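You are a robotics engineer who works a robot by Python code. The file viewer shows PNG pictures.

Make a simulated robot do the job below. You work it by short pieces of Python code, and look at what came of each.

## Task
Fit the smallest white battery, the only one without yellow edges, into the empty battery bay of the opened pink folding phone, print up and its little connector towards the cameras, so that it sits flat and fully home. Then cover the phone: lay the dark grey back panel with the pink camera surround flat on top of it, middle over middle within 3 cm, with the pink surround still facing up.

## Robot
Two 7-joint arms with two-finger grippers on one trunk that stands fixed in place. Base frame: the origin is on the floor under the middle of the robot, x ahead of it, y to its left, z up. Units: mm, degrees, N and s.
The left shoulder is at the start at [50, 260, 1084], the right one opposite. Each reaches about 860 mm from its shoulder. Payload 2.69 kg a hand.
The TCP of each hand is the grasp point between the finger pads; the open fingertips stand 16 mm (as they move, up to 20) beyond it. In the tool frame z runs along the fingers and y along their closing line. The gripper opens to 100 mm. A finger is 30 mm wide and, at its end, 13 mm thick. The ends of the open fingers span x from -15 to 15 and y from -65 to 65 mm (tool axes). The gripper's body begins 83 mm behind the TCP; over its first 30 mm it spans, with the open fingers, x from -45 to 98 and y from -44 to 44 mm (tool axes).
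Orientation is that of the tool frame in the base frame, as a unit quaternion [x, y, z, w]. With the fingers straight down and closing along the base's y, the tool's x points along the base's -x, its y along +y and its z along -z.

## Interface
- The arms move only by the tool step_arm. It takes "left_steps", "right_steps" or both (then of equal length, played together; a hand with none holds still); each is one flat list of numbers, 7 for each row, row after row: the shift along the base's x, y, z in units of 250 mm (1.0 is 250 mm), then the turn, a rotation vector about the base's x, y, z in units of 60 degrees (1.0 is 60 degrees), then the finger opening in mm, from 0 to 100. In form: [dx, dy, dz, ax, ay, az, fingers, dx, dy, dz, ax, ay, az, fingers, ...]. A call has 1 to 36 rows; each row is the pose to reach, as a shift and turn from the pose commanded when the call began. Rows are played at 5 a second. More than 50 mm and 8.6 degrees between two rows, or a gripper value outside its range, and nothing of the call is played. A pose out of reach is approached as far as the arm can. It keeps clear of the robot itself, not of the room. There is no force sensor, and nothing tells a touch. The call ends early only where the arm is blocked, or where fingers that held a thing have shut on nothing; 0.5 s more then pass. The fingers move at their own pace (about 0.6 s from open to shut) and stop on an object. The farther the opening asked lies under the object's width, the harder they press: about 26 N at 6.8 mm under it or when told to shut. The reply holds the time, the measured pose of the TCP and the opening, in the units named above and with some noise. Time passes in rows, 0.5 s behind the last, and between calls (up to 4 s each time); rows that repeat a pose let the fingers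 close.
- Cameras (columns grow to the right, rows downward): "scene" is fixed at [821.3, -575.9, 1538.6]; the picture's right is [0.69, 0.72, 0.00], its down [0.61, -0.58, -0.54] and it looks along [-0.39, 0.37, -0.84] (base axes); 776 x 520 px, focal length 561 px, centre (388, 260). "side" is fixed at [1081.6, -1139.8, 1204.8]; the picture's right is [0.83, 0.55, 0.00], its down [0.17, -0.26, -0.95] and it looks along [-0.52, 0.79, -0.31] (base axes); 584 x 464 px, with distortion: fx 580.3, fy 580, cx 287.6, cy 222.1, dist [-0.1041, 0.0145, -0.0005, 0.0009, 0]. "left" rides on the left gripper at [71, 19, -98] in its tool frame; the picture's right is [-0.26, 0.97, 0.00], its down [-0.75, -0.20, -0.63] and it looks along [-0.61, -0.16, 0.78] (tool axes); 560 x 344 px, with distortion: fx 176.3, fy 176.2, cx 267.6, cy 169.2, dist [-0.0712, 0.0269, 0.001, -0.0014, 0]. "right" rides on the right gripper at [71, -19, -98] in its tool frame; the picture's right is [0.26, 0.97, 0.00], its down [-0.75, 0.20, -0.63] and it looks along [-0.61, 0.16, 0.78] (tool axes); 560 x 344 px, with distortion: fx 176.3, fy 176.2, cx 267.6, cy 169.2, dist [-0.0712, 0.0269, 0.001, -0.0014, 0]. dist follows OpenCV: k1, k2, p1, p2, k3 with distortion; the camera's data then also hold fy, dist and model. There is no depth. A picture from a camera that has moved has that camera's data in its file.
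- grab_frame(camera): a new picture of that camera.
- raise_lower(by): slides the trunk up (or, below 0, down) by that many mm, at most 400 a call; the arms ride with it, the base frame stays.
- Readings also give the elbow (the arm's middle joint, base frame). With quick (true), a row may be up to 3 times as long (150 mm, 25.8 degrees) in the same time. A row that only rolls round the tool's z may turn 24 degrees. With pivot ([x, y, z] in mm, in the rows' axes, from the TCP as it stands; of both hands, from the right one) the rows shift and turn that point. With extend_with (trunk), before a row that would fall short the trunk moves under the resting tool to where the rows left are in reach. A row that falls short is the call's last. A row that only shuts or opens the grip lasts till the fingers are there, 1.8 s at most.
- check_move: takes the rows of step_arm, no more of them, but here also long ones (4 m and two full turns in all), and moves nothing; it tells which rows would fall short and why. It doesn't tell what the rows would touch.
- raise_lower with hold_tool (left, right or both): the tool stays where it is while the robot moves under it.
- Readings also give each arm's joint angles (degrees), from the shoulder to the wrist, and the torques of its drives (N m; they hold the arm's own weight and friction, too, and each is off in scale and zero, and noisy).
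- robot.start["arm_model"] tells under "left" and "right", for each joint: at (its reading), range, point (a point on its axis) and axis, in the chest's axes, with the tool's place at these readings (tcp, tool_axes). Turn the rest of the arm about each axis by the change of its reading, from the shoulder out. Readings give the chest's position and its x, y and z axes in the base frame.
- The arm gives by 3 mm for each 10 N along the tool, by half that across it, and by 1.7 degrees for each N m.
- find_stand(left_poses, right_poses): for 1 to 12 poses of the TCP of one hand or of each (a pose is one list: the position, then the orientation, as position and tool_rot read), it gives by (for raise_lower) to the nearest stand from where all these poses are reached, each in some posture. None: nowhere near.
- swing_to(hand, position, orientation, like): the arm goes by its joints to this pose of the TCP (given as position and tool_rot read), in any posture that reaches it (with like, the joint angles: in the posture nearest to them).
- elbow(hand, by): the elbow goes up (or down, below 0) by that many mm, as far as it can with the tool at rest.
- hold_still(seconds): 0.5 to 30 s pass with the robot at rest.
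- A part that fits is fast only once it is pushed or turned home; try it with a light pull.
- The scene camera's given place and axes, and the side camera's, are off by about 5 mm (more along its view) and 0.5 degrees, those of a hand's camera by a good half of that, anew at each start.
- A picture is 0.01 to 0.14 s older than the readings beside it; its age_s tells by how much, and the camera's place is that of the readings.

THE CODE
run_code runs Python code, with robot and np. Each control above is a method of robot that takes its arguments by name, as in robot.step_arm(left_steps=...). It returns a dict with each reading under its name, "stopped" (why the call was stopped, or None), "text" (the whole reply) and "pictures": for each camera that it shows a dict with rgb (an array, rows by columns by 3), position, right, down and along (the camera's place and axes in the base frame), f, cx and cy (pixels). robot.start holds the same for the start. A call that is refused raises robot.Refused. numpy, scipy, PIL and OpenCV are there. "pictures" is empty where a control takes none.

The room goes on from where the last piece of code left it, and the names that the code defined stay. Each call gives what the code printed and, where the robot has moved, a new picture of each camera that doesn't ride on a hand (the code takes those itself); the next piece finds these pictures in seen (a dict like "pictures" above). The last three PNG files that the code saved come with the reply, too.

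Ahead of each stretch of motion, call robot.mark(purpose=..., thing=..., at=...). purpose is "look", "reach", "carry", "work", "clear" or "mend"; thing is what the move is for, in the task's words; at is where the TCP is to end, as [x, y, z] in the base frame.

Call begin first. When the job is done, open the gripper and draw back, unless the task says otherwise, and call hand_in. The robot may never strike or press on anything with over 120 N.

Request:
begin()

```text
The code runs in /workdir/runs/start0.
time_s: 0.0
left_position: [512.0, 42.9, 1018.3]
left_tool_rot: [0.0, 1.0, 0.0, -0.001]
left_width: 100.1
left_joint angles: [103.6, 14.1, -85.4, 78.4, -78.5, 100.3, -114.1]
left_joint torques: [17.5, 1.47, 7.32, -0.95, 0.08, -0.02, 0.18]
left_elbow: [366.9, 320.3, 1163.4]
right_position: [407.2, -400.8, 1082.3]
right_tool_rot: [0.001, 1.0, 0.0, 0.0]
right_width: 100.0
right_joint angles: [116.9, 69.6, -86.7, 103.5, -73.0, 115.2, -141.9]
right_joint torques: [8.8, -1.35, 7.74, -1.32, 0.0, -0.06, -0.09]
right_elbow: [170.3, -560.1, 1145.5]
trunk travel left (down, up): [-142.0, 180.0]
chest position: [1.6, -0.1, 1083.6]
chest axes: [[1.0, -0.0002, 0.0], [0.0002, 1.0, 0.0], [0.0, 0.0, 1.0]]
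at 0 s; pictures: scene, side
```

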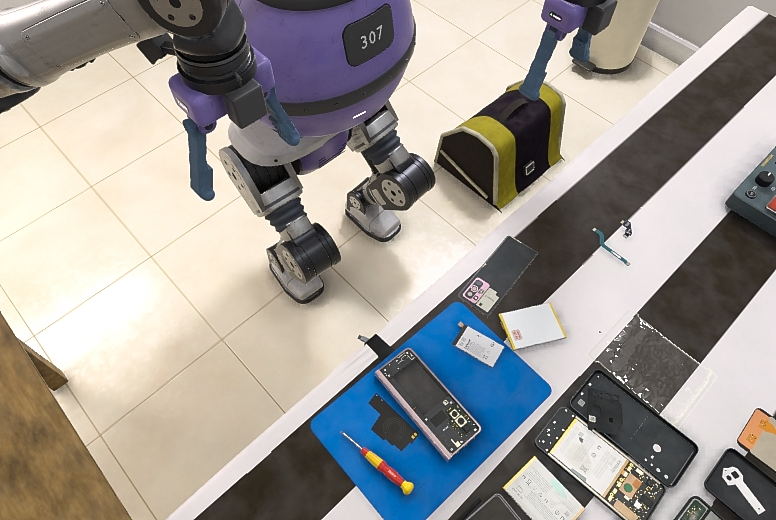

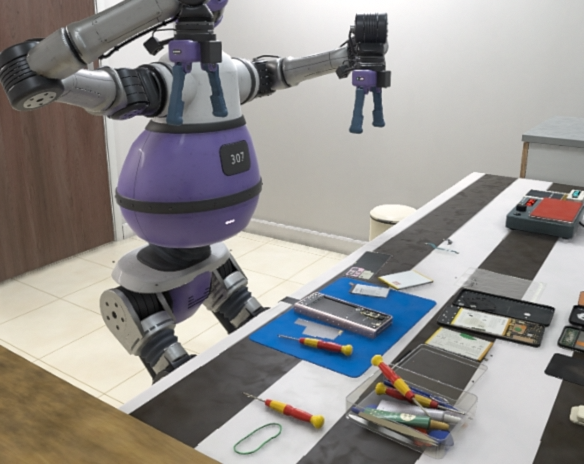

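```python
from PIL import Image
import cv2
print(robot.start.keys())
print(robot.start['arm_model'])
P=robot.start['pictures']
for k,v in P.items():
    print(k,{a:b for a,b in v.items() if a!='rgb'})
def crop(p,box,s,name):
    im=Image.fromarray(p['rgb'] if isinstance(p,dict) else p).crop(box)
    im=im.resize((im.width*s,im.height*s),Image.BICUBIC); im.save(name)
crop(P['scene'],(340,220,600,480),4,'a.png')
crop(P['side'],(260,230,460,380),5,'b.png')
L=robot.grab_frame(camera='left'); R=robot.grab_frame(camera='right')
print(L['text'])
im=np.vstack([L['pictures']['left']['rgb'],R['pictures']['right']['rgb']])
Image.fromarray(im).resize((1120,1376),Image.BICUBIC).save('c.png')
```

```text
dict_keys(['stopped', 'text', 'time_s', 'left_position', 'left_tool_rot', 'left_width', 'left_joint angles', 'left_joint torques', 'left_elbow', 'right_position', 'right_tool_rot', 'right_width', 'right_joint angles', 'right_joint torques', 'right_elbow', 'trunk travel left (down, up)', 'chest position', 'chest axes', 'pictures', 'arm_model'])
{'left': {'at': [103.55, 14.11, -85.39, 78.4, -78.52, 100.26, -114.12], 'range': [[-66.0, 170.0], [-23.0, 147.0], [-147.0, 147.0], [2.0, 144.0], [-164.0, 164.0], [-115.0, 115.0], [-172.0, 172.0]], 'point': [[50.0, 191.4, 0.0], [50.0, 260.0, 0.0], [143.3, 284.1, 22.5], [365.5, 321.1, 77.7], [424.3, 237.8, 99.8], [511.9, 42.4, 138.6], [511.9, 42.4, 83.6]], 'axis': [[0.0, -1.0, 0.0], [-0.2343, 0.0, 0.9722], [-0.9428, -0.2438, -0.2273], [0.2526, -0.0779, -0.9644], [-0.4026, 0.8979, -0.178], [0.9125, 0.409, -0.0005], [0.0005, 0.0, 1.0]], 'slides': [False, False, False, False, False, False, False], 'tcp': [511.8, 42.4, -66.4], 'tool_axes': [[-1.0, -0.0005, 0.0005], [-0.0005, 1.0, 0.0], [-0.0005, 0.0, -1.0]]}, 'right': {'at': [116.93, 69.56, -86.67, 103.49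, -72.95, 115.16, -141.88], 'range': [[-66.0, 170.0], [-23.0, 147.0], [-147.0, 147.0], [2.0, 144.0], [-164.0, 164.0], [-115.0, 115.0], [-172.0, 172.0]], 'point': [[50.0, -191.4, 0.0], [50.0, -260.0, 0.0], [80.8, -352.8, 15.7], [168.9, -562.2, 61.7], [251.7, -521.7, 110.6], [406.8, -400.4, 203.2], [406.8, -400.3, 148.2]], 'axis': [[0.0, -1.0, 0.0], [0.4529, 0.0, -0.8915], [0.3114, -0.937, 0.1582], [-0.5008, -0.0203, 0.8653], [0.7127, 0.5577, 0.4255], [-0.6165, 0.7874, 0.0005], [-0.0001, 0.0006, -1.0]], 'slides': [False, False, False, False, False, False, False], 'tcp': [406.8, -400.2, -1.8], 'tool_axes': [[-1.0, 0.001, 0.0001], [0.001, 1.0, 0.0006], [-0.0001, 0.0006, -1.0]]}}
scene {'position': array([ 821.3, -575.9, 1538.6]), 'right': array([0.6916, 0.7223, 0.    ]), 'down': array([ 0.6074, -0.5815, -0.5412]), 'along': array([-0.3909,  0.3743, -0.8409]), 'f': 560.7, 'cx': 388.0, 'cy': 260.0, 'age_s': 0.116}
right {'position': array([ 334.5, -419.8, 1180. ]), 'right': array([-2.563e-01,  9.666e-01,  1.000e-04]), 'down': array([0.7506, 0.199 , 0.6301]), 'along': array([ 0.609 ,  0.1615, -0.7765]), 'f': 176.3, 'cx': 267.6, 'cy': 169.2, 'fy': 176.2, 'dist': array([-0.0712,  0.0269,  0.001 , -0.0014,  0.    ]), 'model': 'radial', 'age_s': 0.134}
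left {'position': array([ 441.7,   60.5, 1115.9]), 'right': array([2.580e-01, 9.661e-01, 5.000e-04]), 'down': array([ 0.7501, -0.2006,  0.6301]), 'along': array([ 0.6089, -0.1622, -0.7765]), 'f': 176.3, 'cx': 267.6, 'cy': 169.2, 'fy': 176.2, 'dist': array([-0.0712,  0.0269,  0.001 , -0.0014,  0.    ]), 'model': 'radial', 'age_s': 0.128}
side {'position': array([ 1081.6, -1139.8,  1204.8]), 'right': array([0.835 , 0.5502, 0.    ]), 'down': array([ 0.1691, -0.2567, -0.9516]), 'along': array([-0.5235,  0.7946, -0.3074]), 'f': 580.3, 'cx': 287.6, 'cy': 222.1, 'fy': 580.0, 'dist': array([-0.1041,  0.0145, -0.0005,  0.0009,  0.    ]), 'model': 'radial', 'age_s': 0.122}
taken
at 0 s; pictures: a.png, b.png, c.png
```

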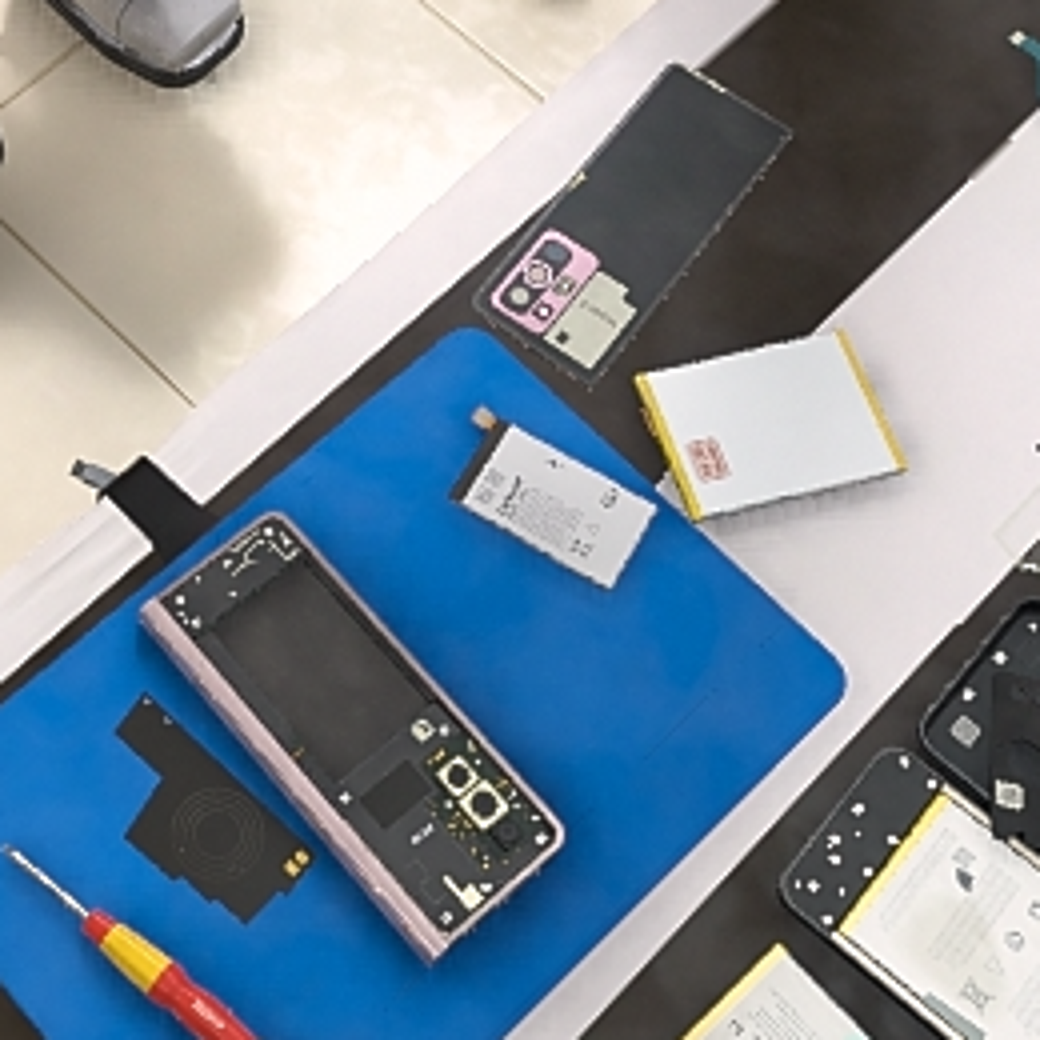

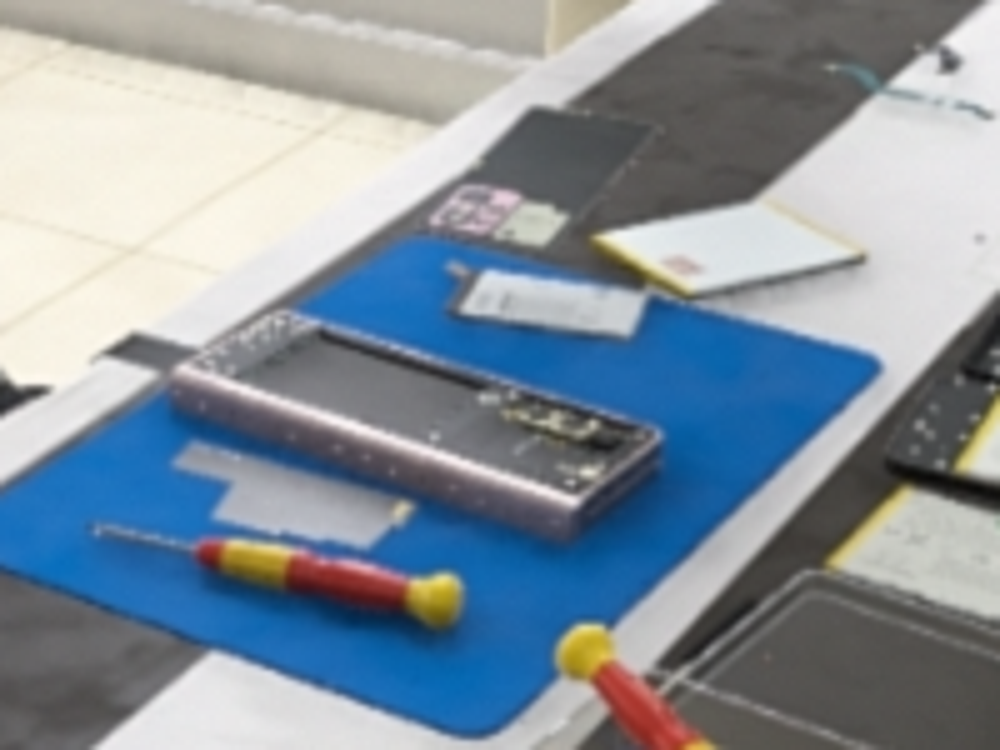

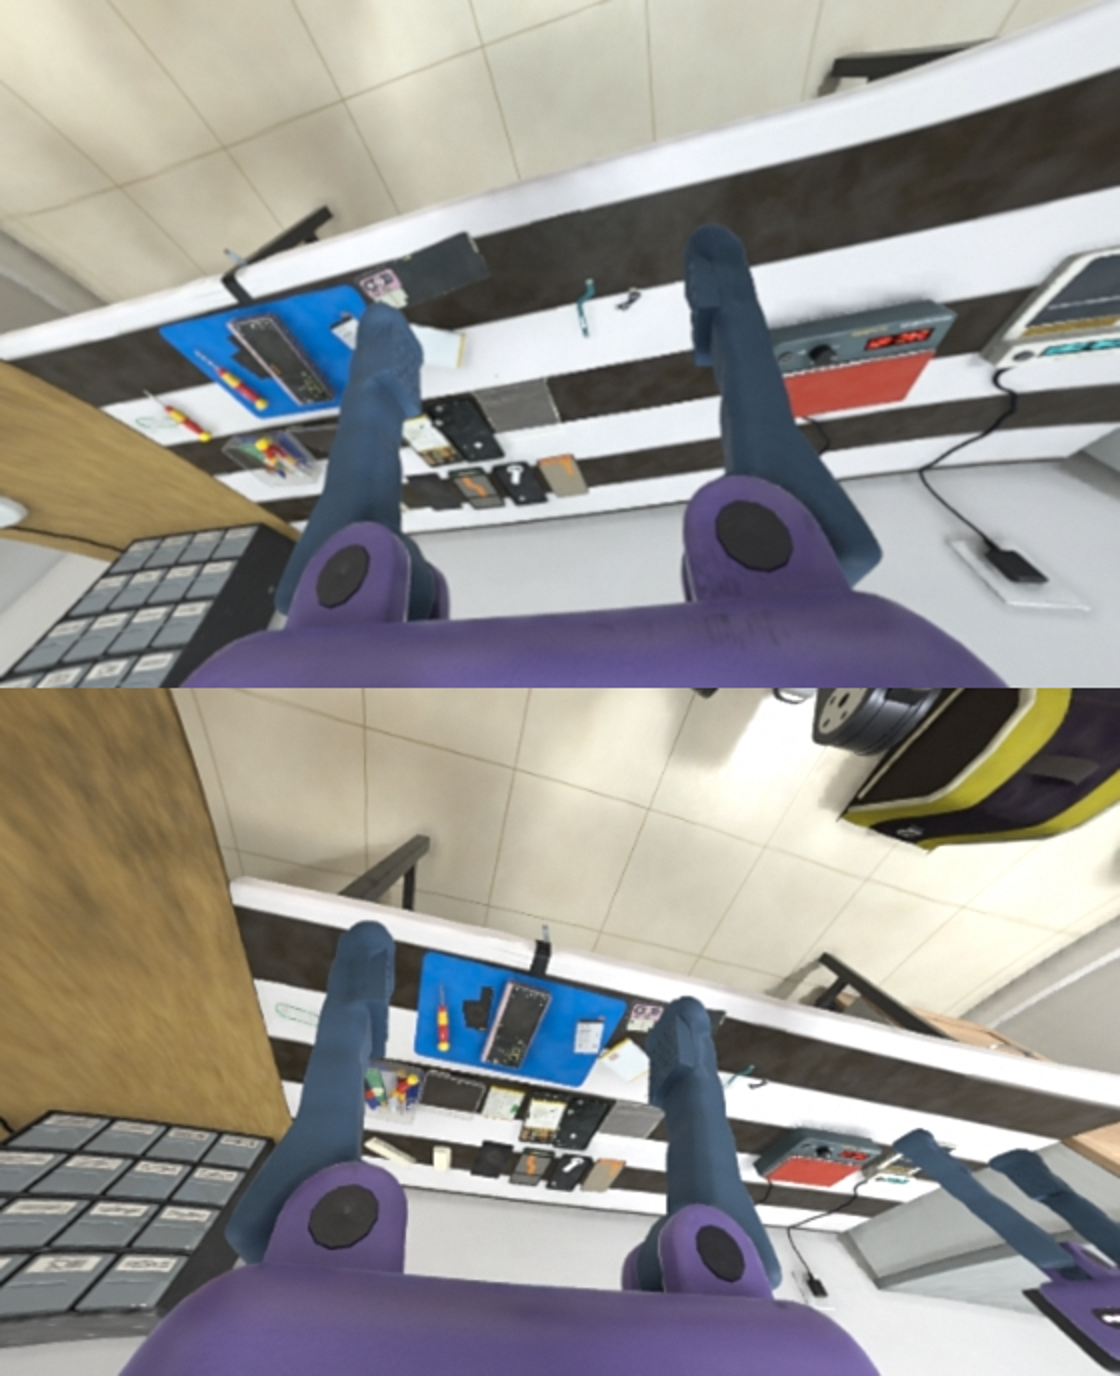

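```python
from scipy.spatial.transform import Rotation as Rot
def KD(p):
    K=np.array([[p['f'],0,p['cx']],[0,p.get('fy',p['f']),p['cy']],[0,0,1.]])
    return K,np.array(p.get('dist',np.zeros(5)),float)
def Rc(p):
    M=np.array([p['right'],p['down'],p['along']],float)
    u,_,vt=np.linalg.svd(M); return u@vt
def ray(p,uv):
    K,D=KD(p)
    n=cv2.undistortPointsIter(np.array(uv,float).reshape(-1,1,2),K,D,None,None,(3,100,1e-9)).reshape(-1,2)
    d=np.c_[n,np.ones(len(n))]@Rc(p)
    return d/np.linalg.norm(d,axis=1)[:,None]
def onz(p,uv,z):
    d=ray(p,uv); o=np.array(p['position']); return o+d*((z-o[2])/d[:,2])[:,None]
def proj(p,X):
    K,D=KD(p); X=(np.array(X,float).reshape(-1,3)-p['position'])@Rc(p).T
    x=X[:,0]/X[:,2]; y=X[:,1]/X[:,2]; r2=x*x+y*y
    f=1+D[0]*r2+D[1]*r2**2+D[4]*r2**3
    xd=x*f+2*D[2]*x*y+D[3]*(r2+2*x*x); yd=y*f+D[2]*(r2+2*y*y)+2*D[3]*x*y
    return np.c_[K[0,0]*xd+K[0,2],K[1,1]*yd+K[1,2]]
def tri(obs):
    A=np.zeros((3,3));b=np.zeros(3)
    for p,uv in obs:
        d=ray(p,[uv])[0]; M=np.eye(3)-np.outer(d,d); A+=M; b+=M@p['position']
    X=np.linalg.solve(A,b)
    return X,[np.round(proj(p,X)[0]-uv,1) for p,uv in obs]
def ortho(p,z,x0,x1,y0,y1,s=4,grid=20):
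    # picture: right = +y, down = +x
    ys=y0+np.arange(int((y1-y0)*s))/s; xs=x0+np.arange(int((x1-x0)*s))/s
    Y,X=np.meshgrid(ys,xs)
    uv=proj(p,np.c_[X.ravel(),Y.ravel(),np.full(X.size,z)]).astype(np.float32)
    im=cv2.remap(p['rgb'],uv[:,0].reshape(X.shape),uv[:,1].reshape(X.shape),cv2.INTER_CUBIC)
    im=np.ascontiguousarray(im)
    if grid:
        for x in range(int(np.ceil(x0/grid)*grid),int(x1),grid):
            cv2.putText(im,str(x),(0,int((x-x0)*s)+4),0,0.4,(255,0,0),1)
            for y in range(int(np.ceil(y0/grid)*grid),int(y1),grid):
                cv2.circle(im,(int((y-y0)*s),int((x-x0)*s)),1,(255,0,0),-1)
        for y in range(int(np.ceil(y0/grid)*grid),int(y1),grid):
            cv2.putText(im,str(y),(int((y-y0)*s)-15,10),0,0.4,(255,0,0),1)
    return im
sc,sd=P['scene'],P['side']
A=lambda u,v:(340+(u+.5)/4-.5,220+(v+.5)/4-.5)
B=lambda u,v:(260+(u+.5)/5-.5,230+(v+.5)/5-.5)
for n,a,b in [('bat1',(657,507),(650,293)),('bat2',(611,587),(632,333)),('conn',(483,416),(456,268)),('yb1',(637,377),(592,239)),('yb2',(908,467),(866,256)),('yb3',(843,330),(765,201)),('panel1',(793,132),(660,127)),('panel2',(672,62),(532,106)),('phone',(436,950),(576,505)),('coilgold',(297,862),(402,512)),('sdtip',(5,848),(92,528)),('coil',(247,924),(366,548))]:
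    print(n,*tri([(sc,A(*a)),(sd,B(*b))]))
```

```text
bat1 [ 692.49577501 -206.16913266  753.45119246] [array([1.7, 0.6]), array([-1.4, -0.1])]
bat2 [ 701.69218373 -243.46563065  754.04088974] [array([1.8, 0.7]), array([-1.6, -0.1])]
conn [ 621.05485648 -225.69415779  753.8462254 ] [array([1.5, 0.5]), array([-1.2, -0.1])]
yb1 [ 651.21727948 -168.62530839  752.24713375] [array([1.6, 0.5]), array([-1.3, -0.1])]
yb2 [ 747.55950893 -122.54758751  750.64737722] [array([1.4, 0.5]), array([-1.1,  0. ])]
yb3 [693.75394557 -93.04110234 751.46323622] [array([1.3, 0.4]), array([-1.1, -0. ])]
panel1 [620.02552044 -29.63825565 747.70391387] [array([1.1, 0.3]), array([-0.9, -0. ])]
panel2 [562.04873363 -38.97438601 748.60631795] [array([1.3, 0.4]), array([-1.1, -0.1])]
phone [ 746.981417   -388.18537309  763.18478979] [array([2.2, 0.9]), array([-2. , -0.1])]
coilgold [ 691.23781481 -398.06705506  748.77625336] [array([1.7, 0.7]), array([-1.6, -0.2])]
sdtip [ 618.45111352 -469.0312367   753.88130136] [array([1.7, 0.6]), array([-1.6, -0.3])]
coil [ 693.90781028 -425.74764303  749.40196337] [array([1.4, 0.6]), array([-1.3, -0.2])]
at 0 s; pictures: none, as the robot has not moved
```

```python
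def avg(cam,n=6):
    fs=[robot.grab_frame(camera=cam)['pictures'][cam] for _ in range(n)]
    p=dict(fs[-1]); p['rgb']=np.mean([f['rgb'].astype(float) for f in fs],0).round().astype(np.uint8)
    for k in ('position','right','down','along'): p[k]=np.mean([f[k] for f in fs],0)
    return p
sc0=avg('scene');sd0=avg('side');r0=avg('right');l0=avg('left')
print(r0['position'],P['right']['position'])
Image.fromarray(ortho(sc0,750,500,800,-330,0,4)).save('a.png')
Image.fromarray(ortho(sc0,764,560,780,-430,-270,6)).save('b.png')
Image.fromarray(ortho(r0,750,500,800,-450,0,3)).save('c.png')
print(robot.grab_frame(camera='scene').keys())
```

```text
[ 334.5 -419.8 1180. ] [ 334.5 -419.8 1180. ]
dict_keys(['stopped', 'text', 'taken', 'pictures'])
at 0 s; pictures: a.png, b.png, c.png
```

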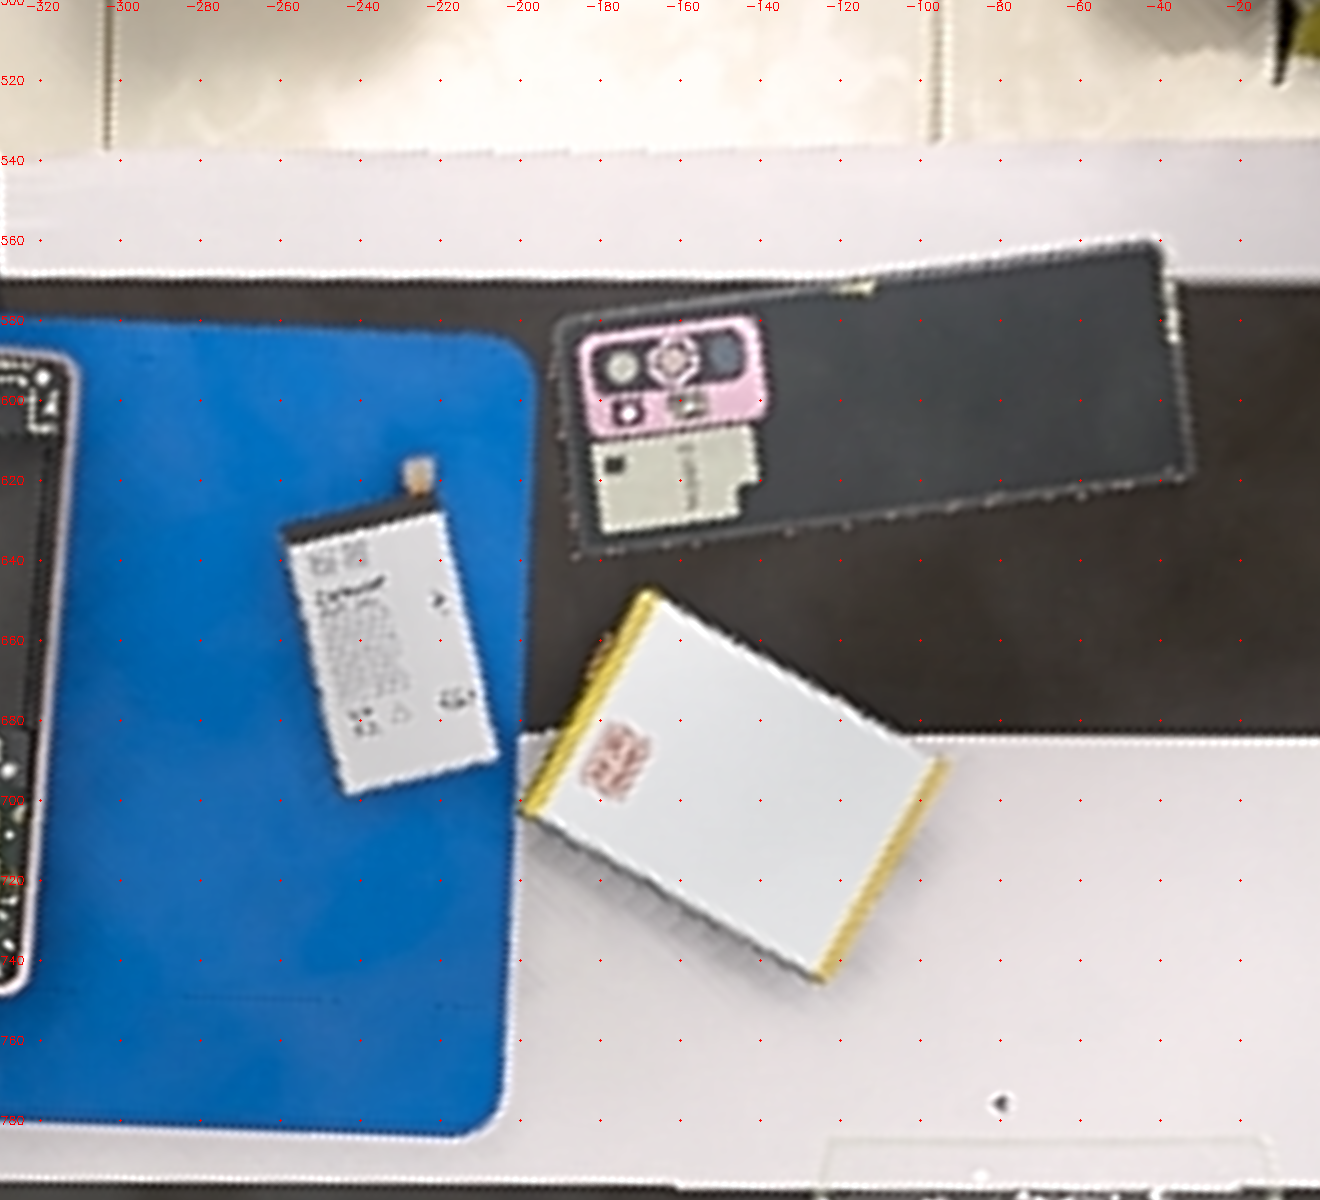

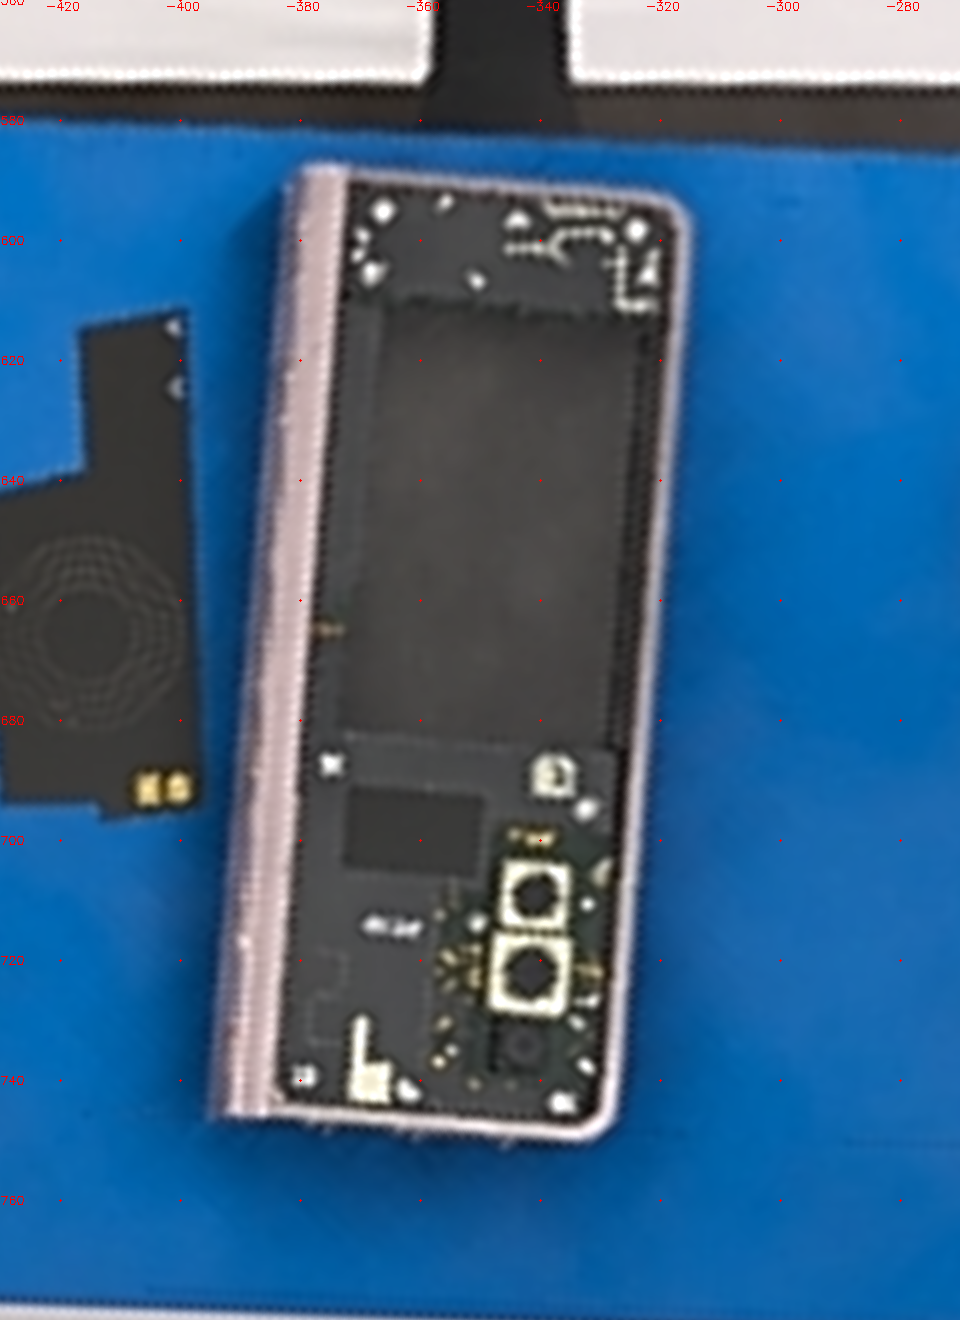

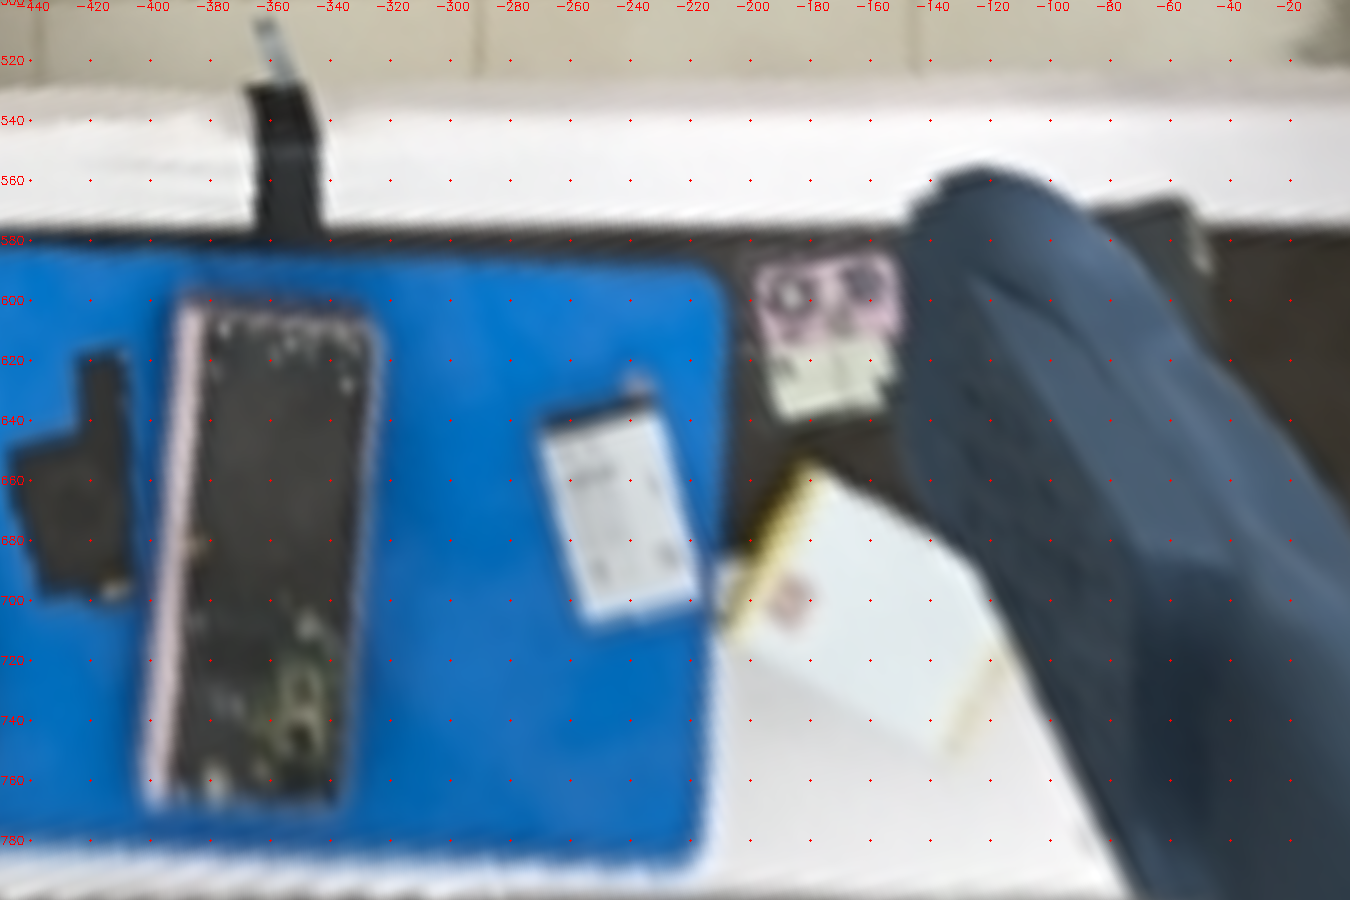

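```python
crop(sc0,(150,40,330,220),5,'a.png')
crop(sd0,(150,20,410,150),5,'b.png')
crop(r0,(100,90,420,320),4,'c.png')
R0=Rot.from_quat([0,1,0,0])
def Q(yaw): return (Rot.from_euler('z',yaw,degrees=True)*R0)
p0=np.array(robot.start['right_position'])
for tgt,yaw in [((662,-236,770),13.5),((662,-236,770),-166.5),((648,-350,785),-4.3),((648,-350,785),-184.3),((600,-116,768),-82.3),((668,-357,785),-4.3)]:
    rows=[]
    for t in np.linspace(0,1,9)[1:]:
        rows+=list((np.array(tgt)-p0)*t/250)+[0,0,yaw*t/60,60]
    print(tgt,yaw,robot.check_move(right_steps=rows)['text'])
```

```text
(662, -236, 770) 13.5 every row is in reach
(662, -236, 770) -166.5 every row is in reach
(648, -350, 785) -4.3 every row is in reach
(648, -350, 785) -184.3 every row is in reach
(600, -116, 768) -82.3 every row is in reach
(668, -357, 785) -4.3 every row is in reach
at 0 s; pictures: scene, side, a.png, b.png, c.png
```

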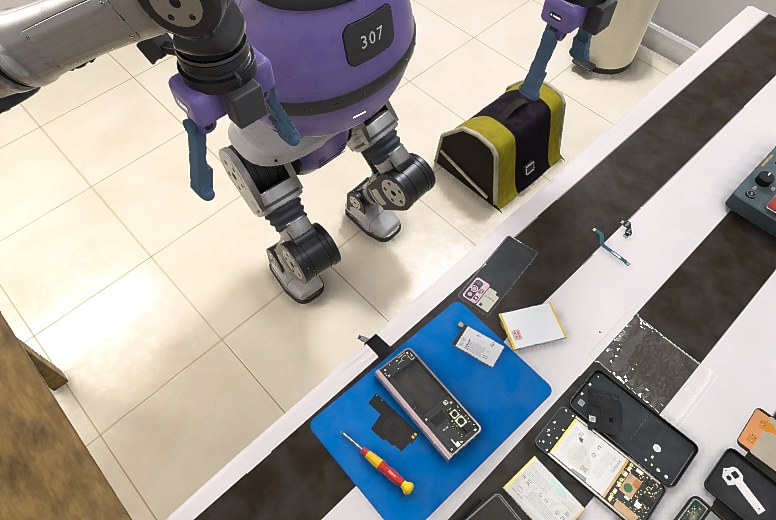

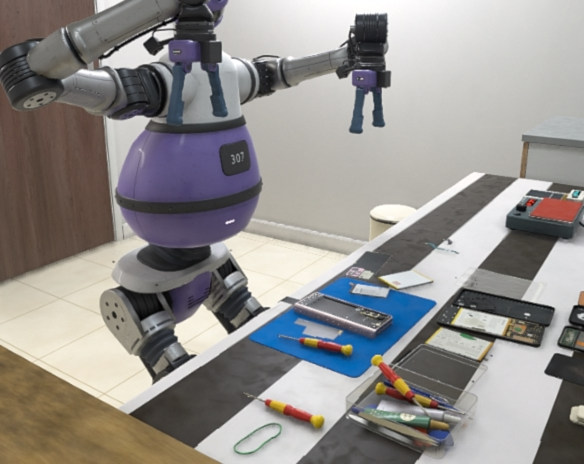

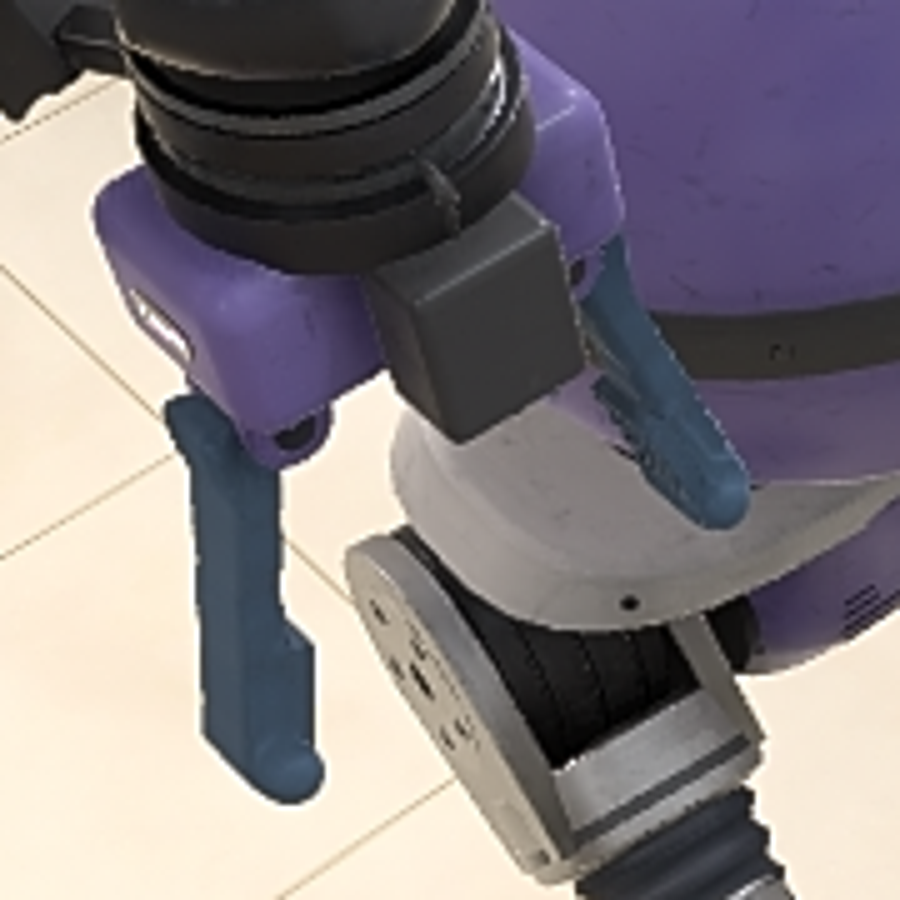

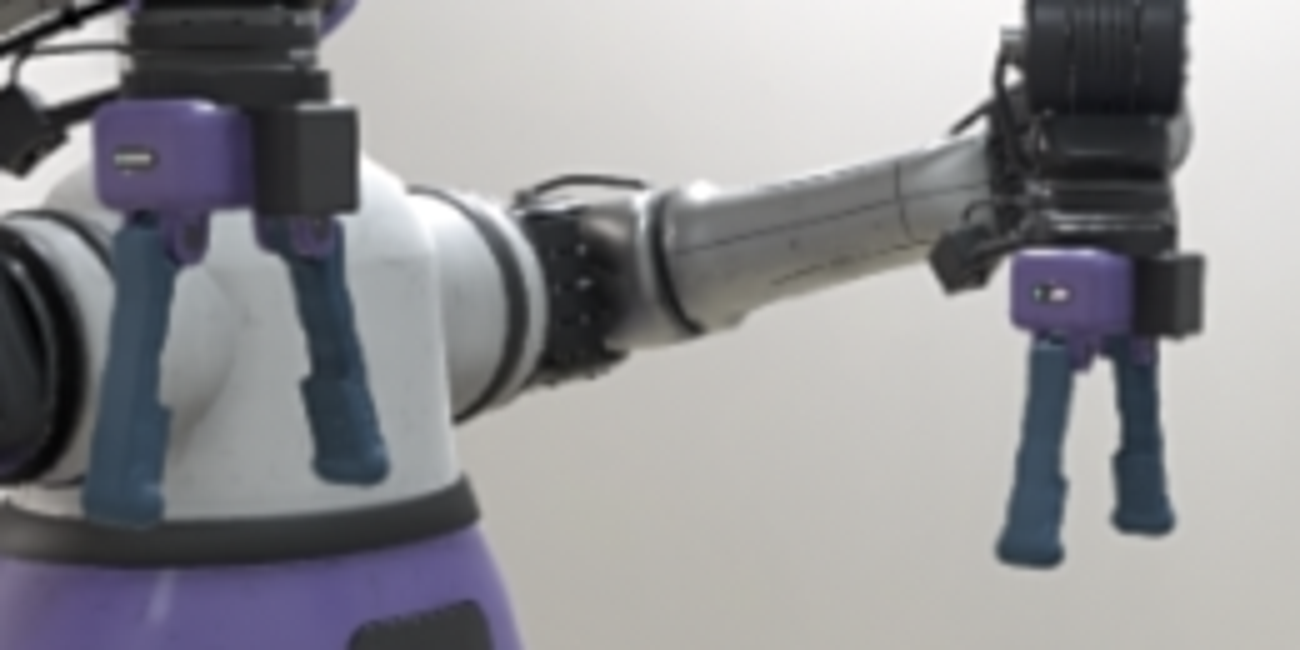

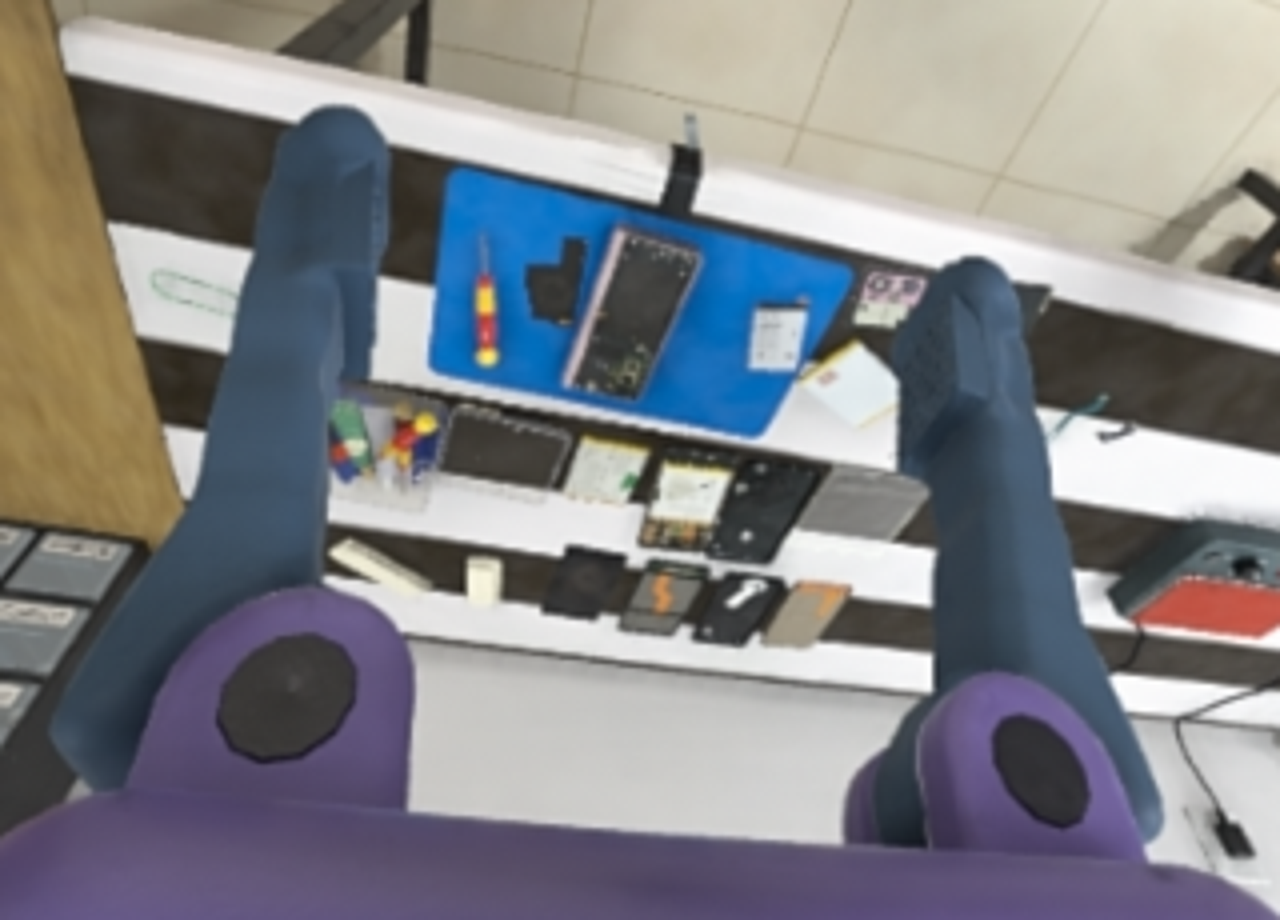

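```python
cmd={'p':np.array([407.2,-400.6,1082.2]),'R':Q(0),'w':100.}
log=[]
def rows_to(wps,step=40,ang=8.0,ease=True,minrows=1):
    # wps: list of (pos, Rot, width), from the commanded pose on
    pts=[(cmd['p'],cmd['R'],cmd['w'])]+[(np.array(p,float),R,w) for p,R,w in wps]
    seg=[max(np.linalg.norm(b[0]-a[0])/step,np.degrees((b[1]*a[1].inv()).magnitude())/ang,1e-6) for a,b in zip(pts,pts[1:])]
    cum=np.r_[0,np.cumsum(seg)]; T=cum[-1]
    if ease and T>2:
        n=int(np.ceil(T-1)); v=np.r_[0.5,np.ones(n),0.5]
    else:
        v=np.ones(max(int(np.ceil(T)),minrows))
    ss=np.cumsum(v)/v.sum()*T
    rows=[]
    for s in ss:
        i=min(np.searchsorted(cum,s-1e-9)-1,len(seg)-1); i=max(i,0); t=min((s-cum[i])/seg[i],1)
        a,b=pts[i],pts[i+1]
        p=a[0]+(b[0]-a[0])*t; R=Rot.from_rotvec((b[1]*a[1].inv()).as_rotvec()*t)*a[1]; w=a[2]+(b[2]-a[2])*t
        rows.append(list((p-cmd['p'])/250)+list(np.degrees((R*cmd['R'].inv()).as_rotvec())/60)+[float(w)])
    return rows,pts[-1]
def report(r):
    Rm=Rot.from_quat(r['right_tool_rot'])
    print('t',r['time_s'],'stopped',r['stopped'],'cmd',cmd['p'].round(1),'meas',r['right_position'],'d',(np.array(r['right_position'])-cmd['p']).round(1),'drot',np.degrees((Rm*cmd['R'].inv()).as_rotvec()).round(2),'w',r['right_width'])
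    print('  q',r['right_joint angles'],'tau',r['right_joint torques'],'chest',r['chest position'])
def go(wps,**k):
    rows,last=rows_to(wps,**k)
    r=robot.step_arm(right_steps=[float(x) for row in rows for x in row])
    cmd['p'],cmd['R'],cmd['w']=last
    log.append((dict(cmd),r)); report(r)
    if r['stopped']: print(r['text'])
    return r
views={}
def snap(name,n=4):
    p=avg('right',n); p['cmd']=dict(cmd); p['read']=log[-1][1] if log else robot.start; views[name]=p
    print(name,'cam in tool',cmd['R'].inv().apply(p['position']-cmd['p']).round(1))
    return p
r0['cmd']=dict(cmd); r0['read']=robot.start; views['v0']=r0
robot.mark(purpose='reach',thing='smallest white battery',at=[664,-238,770])
r=go([((635,-335,840),Q(8),62)])
print(r['text'])
v1=snap('v1')
crop(v1,(100,40,460,300),4,'a.png')
Image.fromarray(ortho(v1,764,560,780,-430,-270,6)).save('b.png')
```

```text
t 2.6 stopped None cmd [ 635. -335.  840.] meas [634.6, -334.3, 841.9] d [-0.4  0.7  1.9] drot [0.   0.   0.14] w 61.1
  q [88.9, 35.2, -95.6, 57.1, -87.4, 84.2, -166.3] tau [15.68, 2.4, 7.05, -0.08, -0.09, -0.12, -0.06] chest [1.6, -0.1, 1083.7]
time_s: 2.6
left_position: [512.0, 43.0, 1018.3]
left_tool_rot: [0.0, 1.0, 0.0, -0.001]
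left_width: 100.1
left_joint angles: [103.5, 14.1, -85.4, 78.4, -78.5, 100.3, -114.1]
left_joint torques: [17.06, 1.55, 7.54, -0.79, 0.03, -0.07, 0.18]
left_elbow: [365.8, 321.3, 1161.0]
right_position: [634.6, -334.3, 841.9]
right_tool_rot: [-0.071, 0.998, 0.0, 0.0]
right_width: 61.1
right_joint angles: [88.9, 35.2, -95.6, 57.1, -87.4, 84.2, -166.3]
right_joint torques: [15.68, 2.4, 7.05, -0.08, -0.09, -0.12, -0.06]
right_elbow: [330.4, -432.9, 1078.9]
right joints allow a turn about the tool's z of: [340.0, 0.0]
trunk travel left (down, up): [-142.0, 180.0]
chest position: [1.6, -0.1, 1083.7]
chest axes: [[1.0, 0.0001, 0.0], [-0.0001, 1.0, 0.0], [0.0, 0.0, 1.0]]
v1 cam in tool [ 70.8 -19.2 -98.8]
at 3 s; pictures: scene, side, a.png, b.png
```

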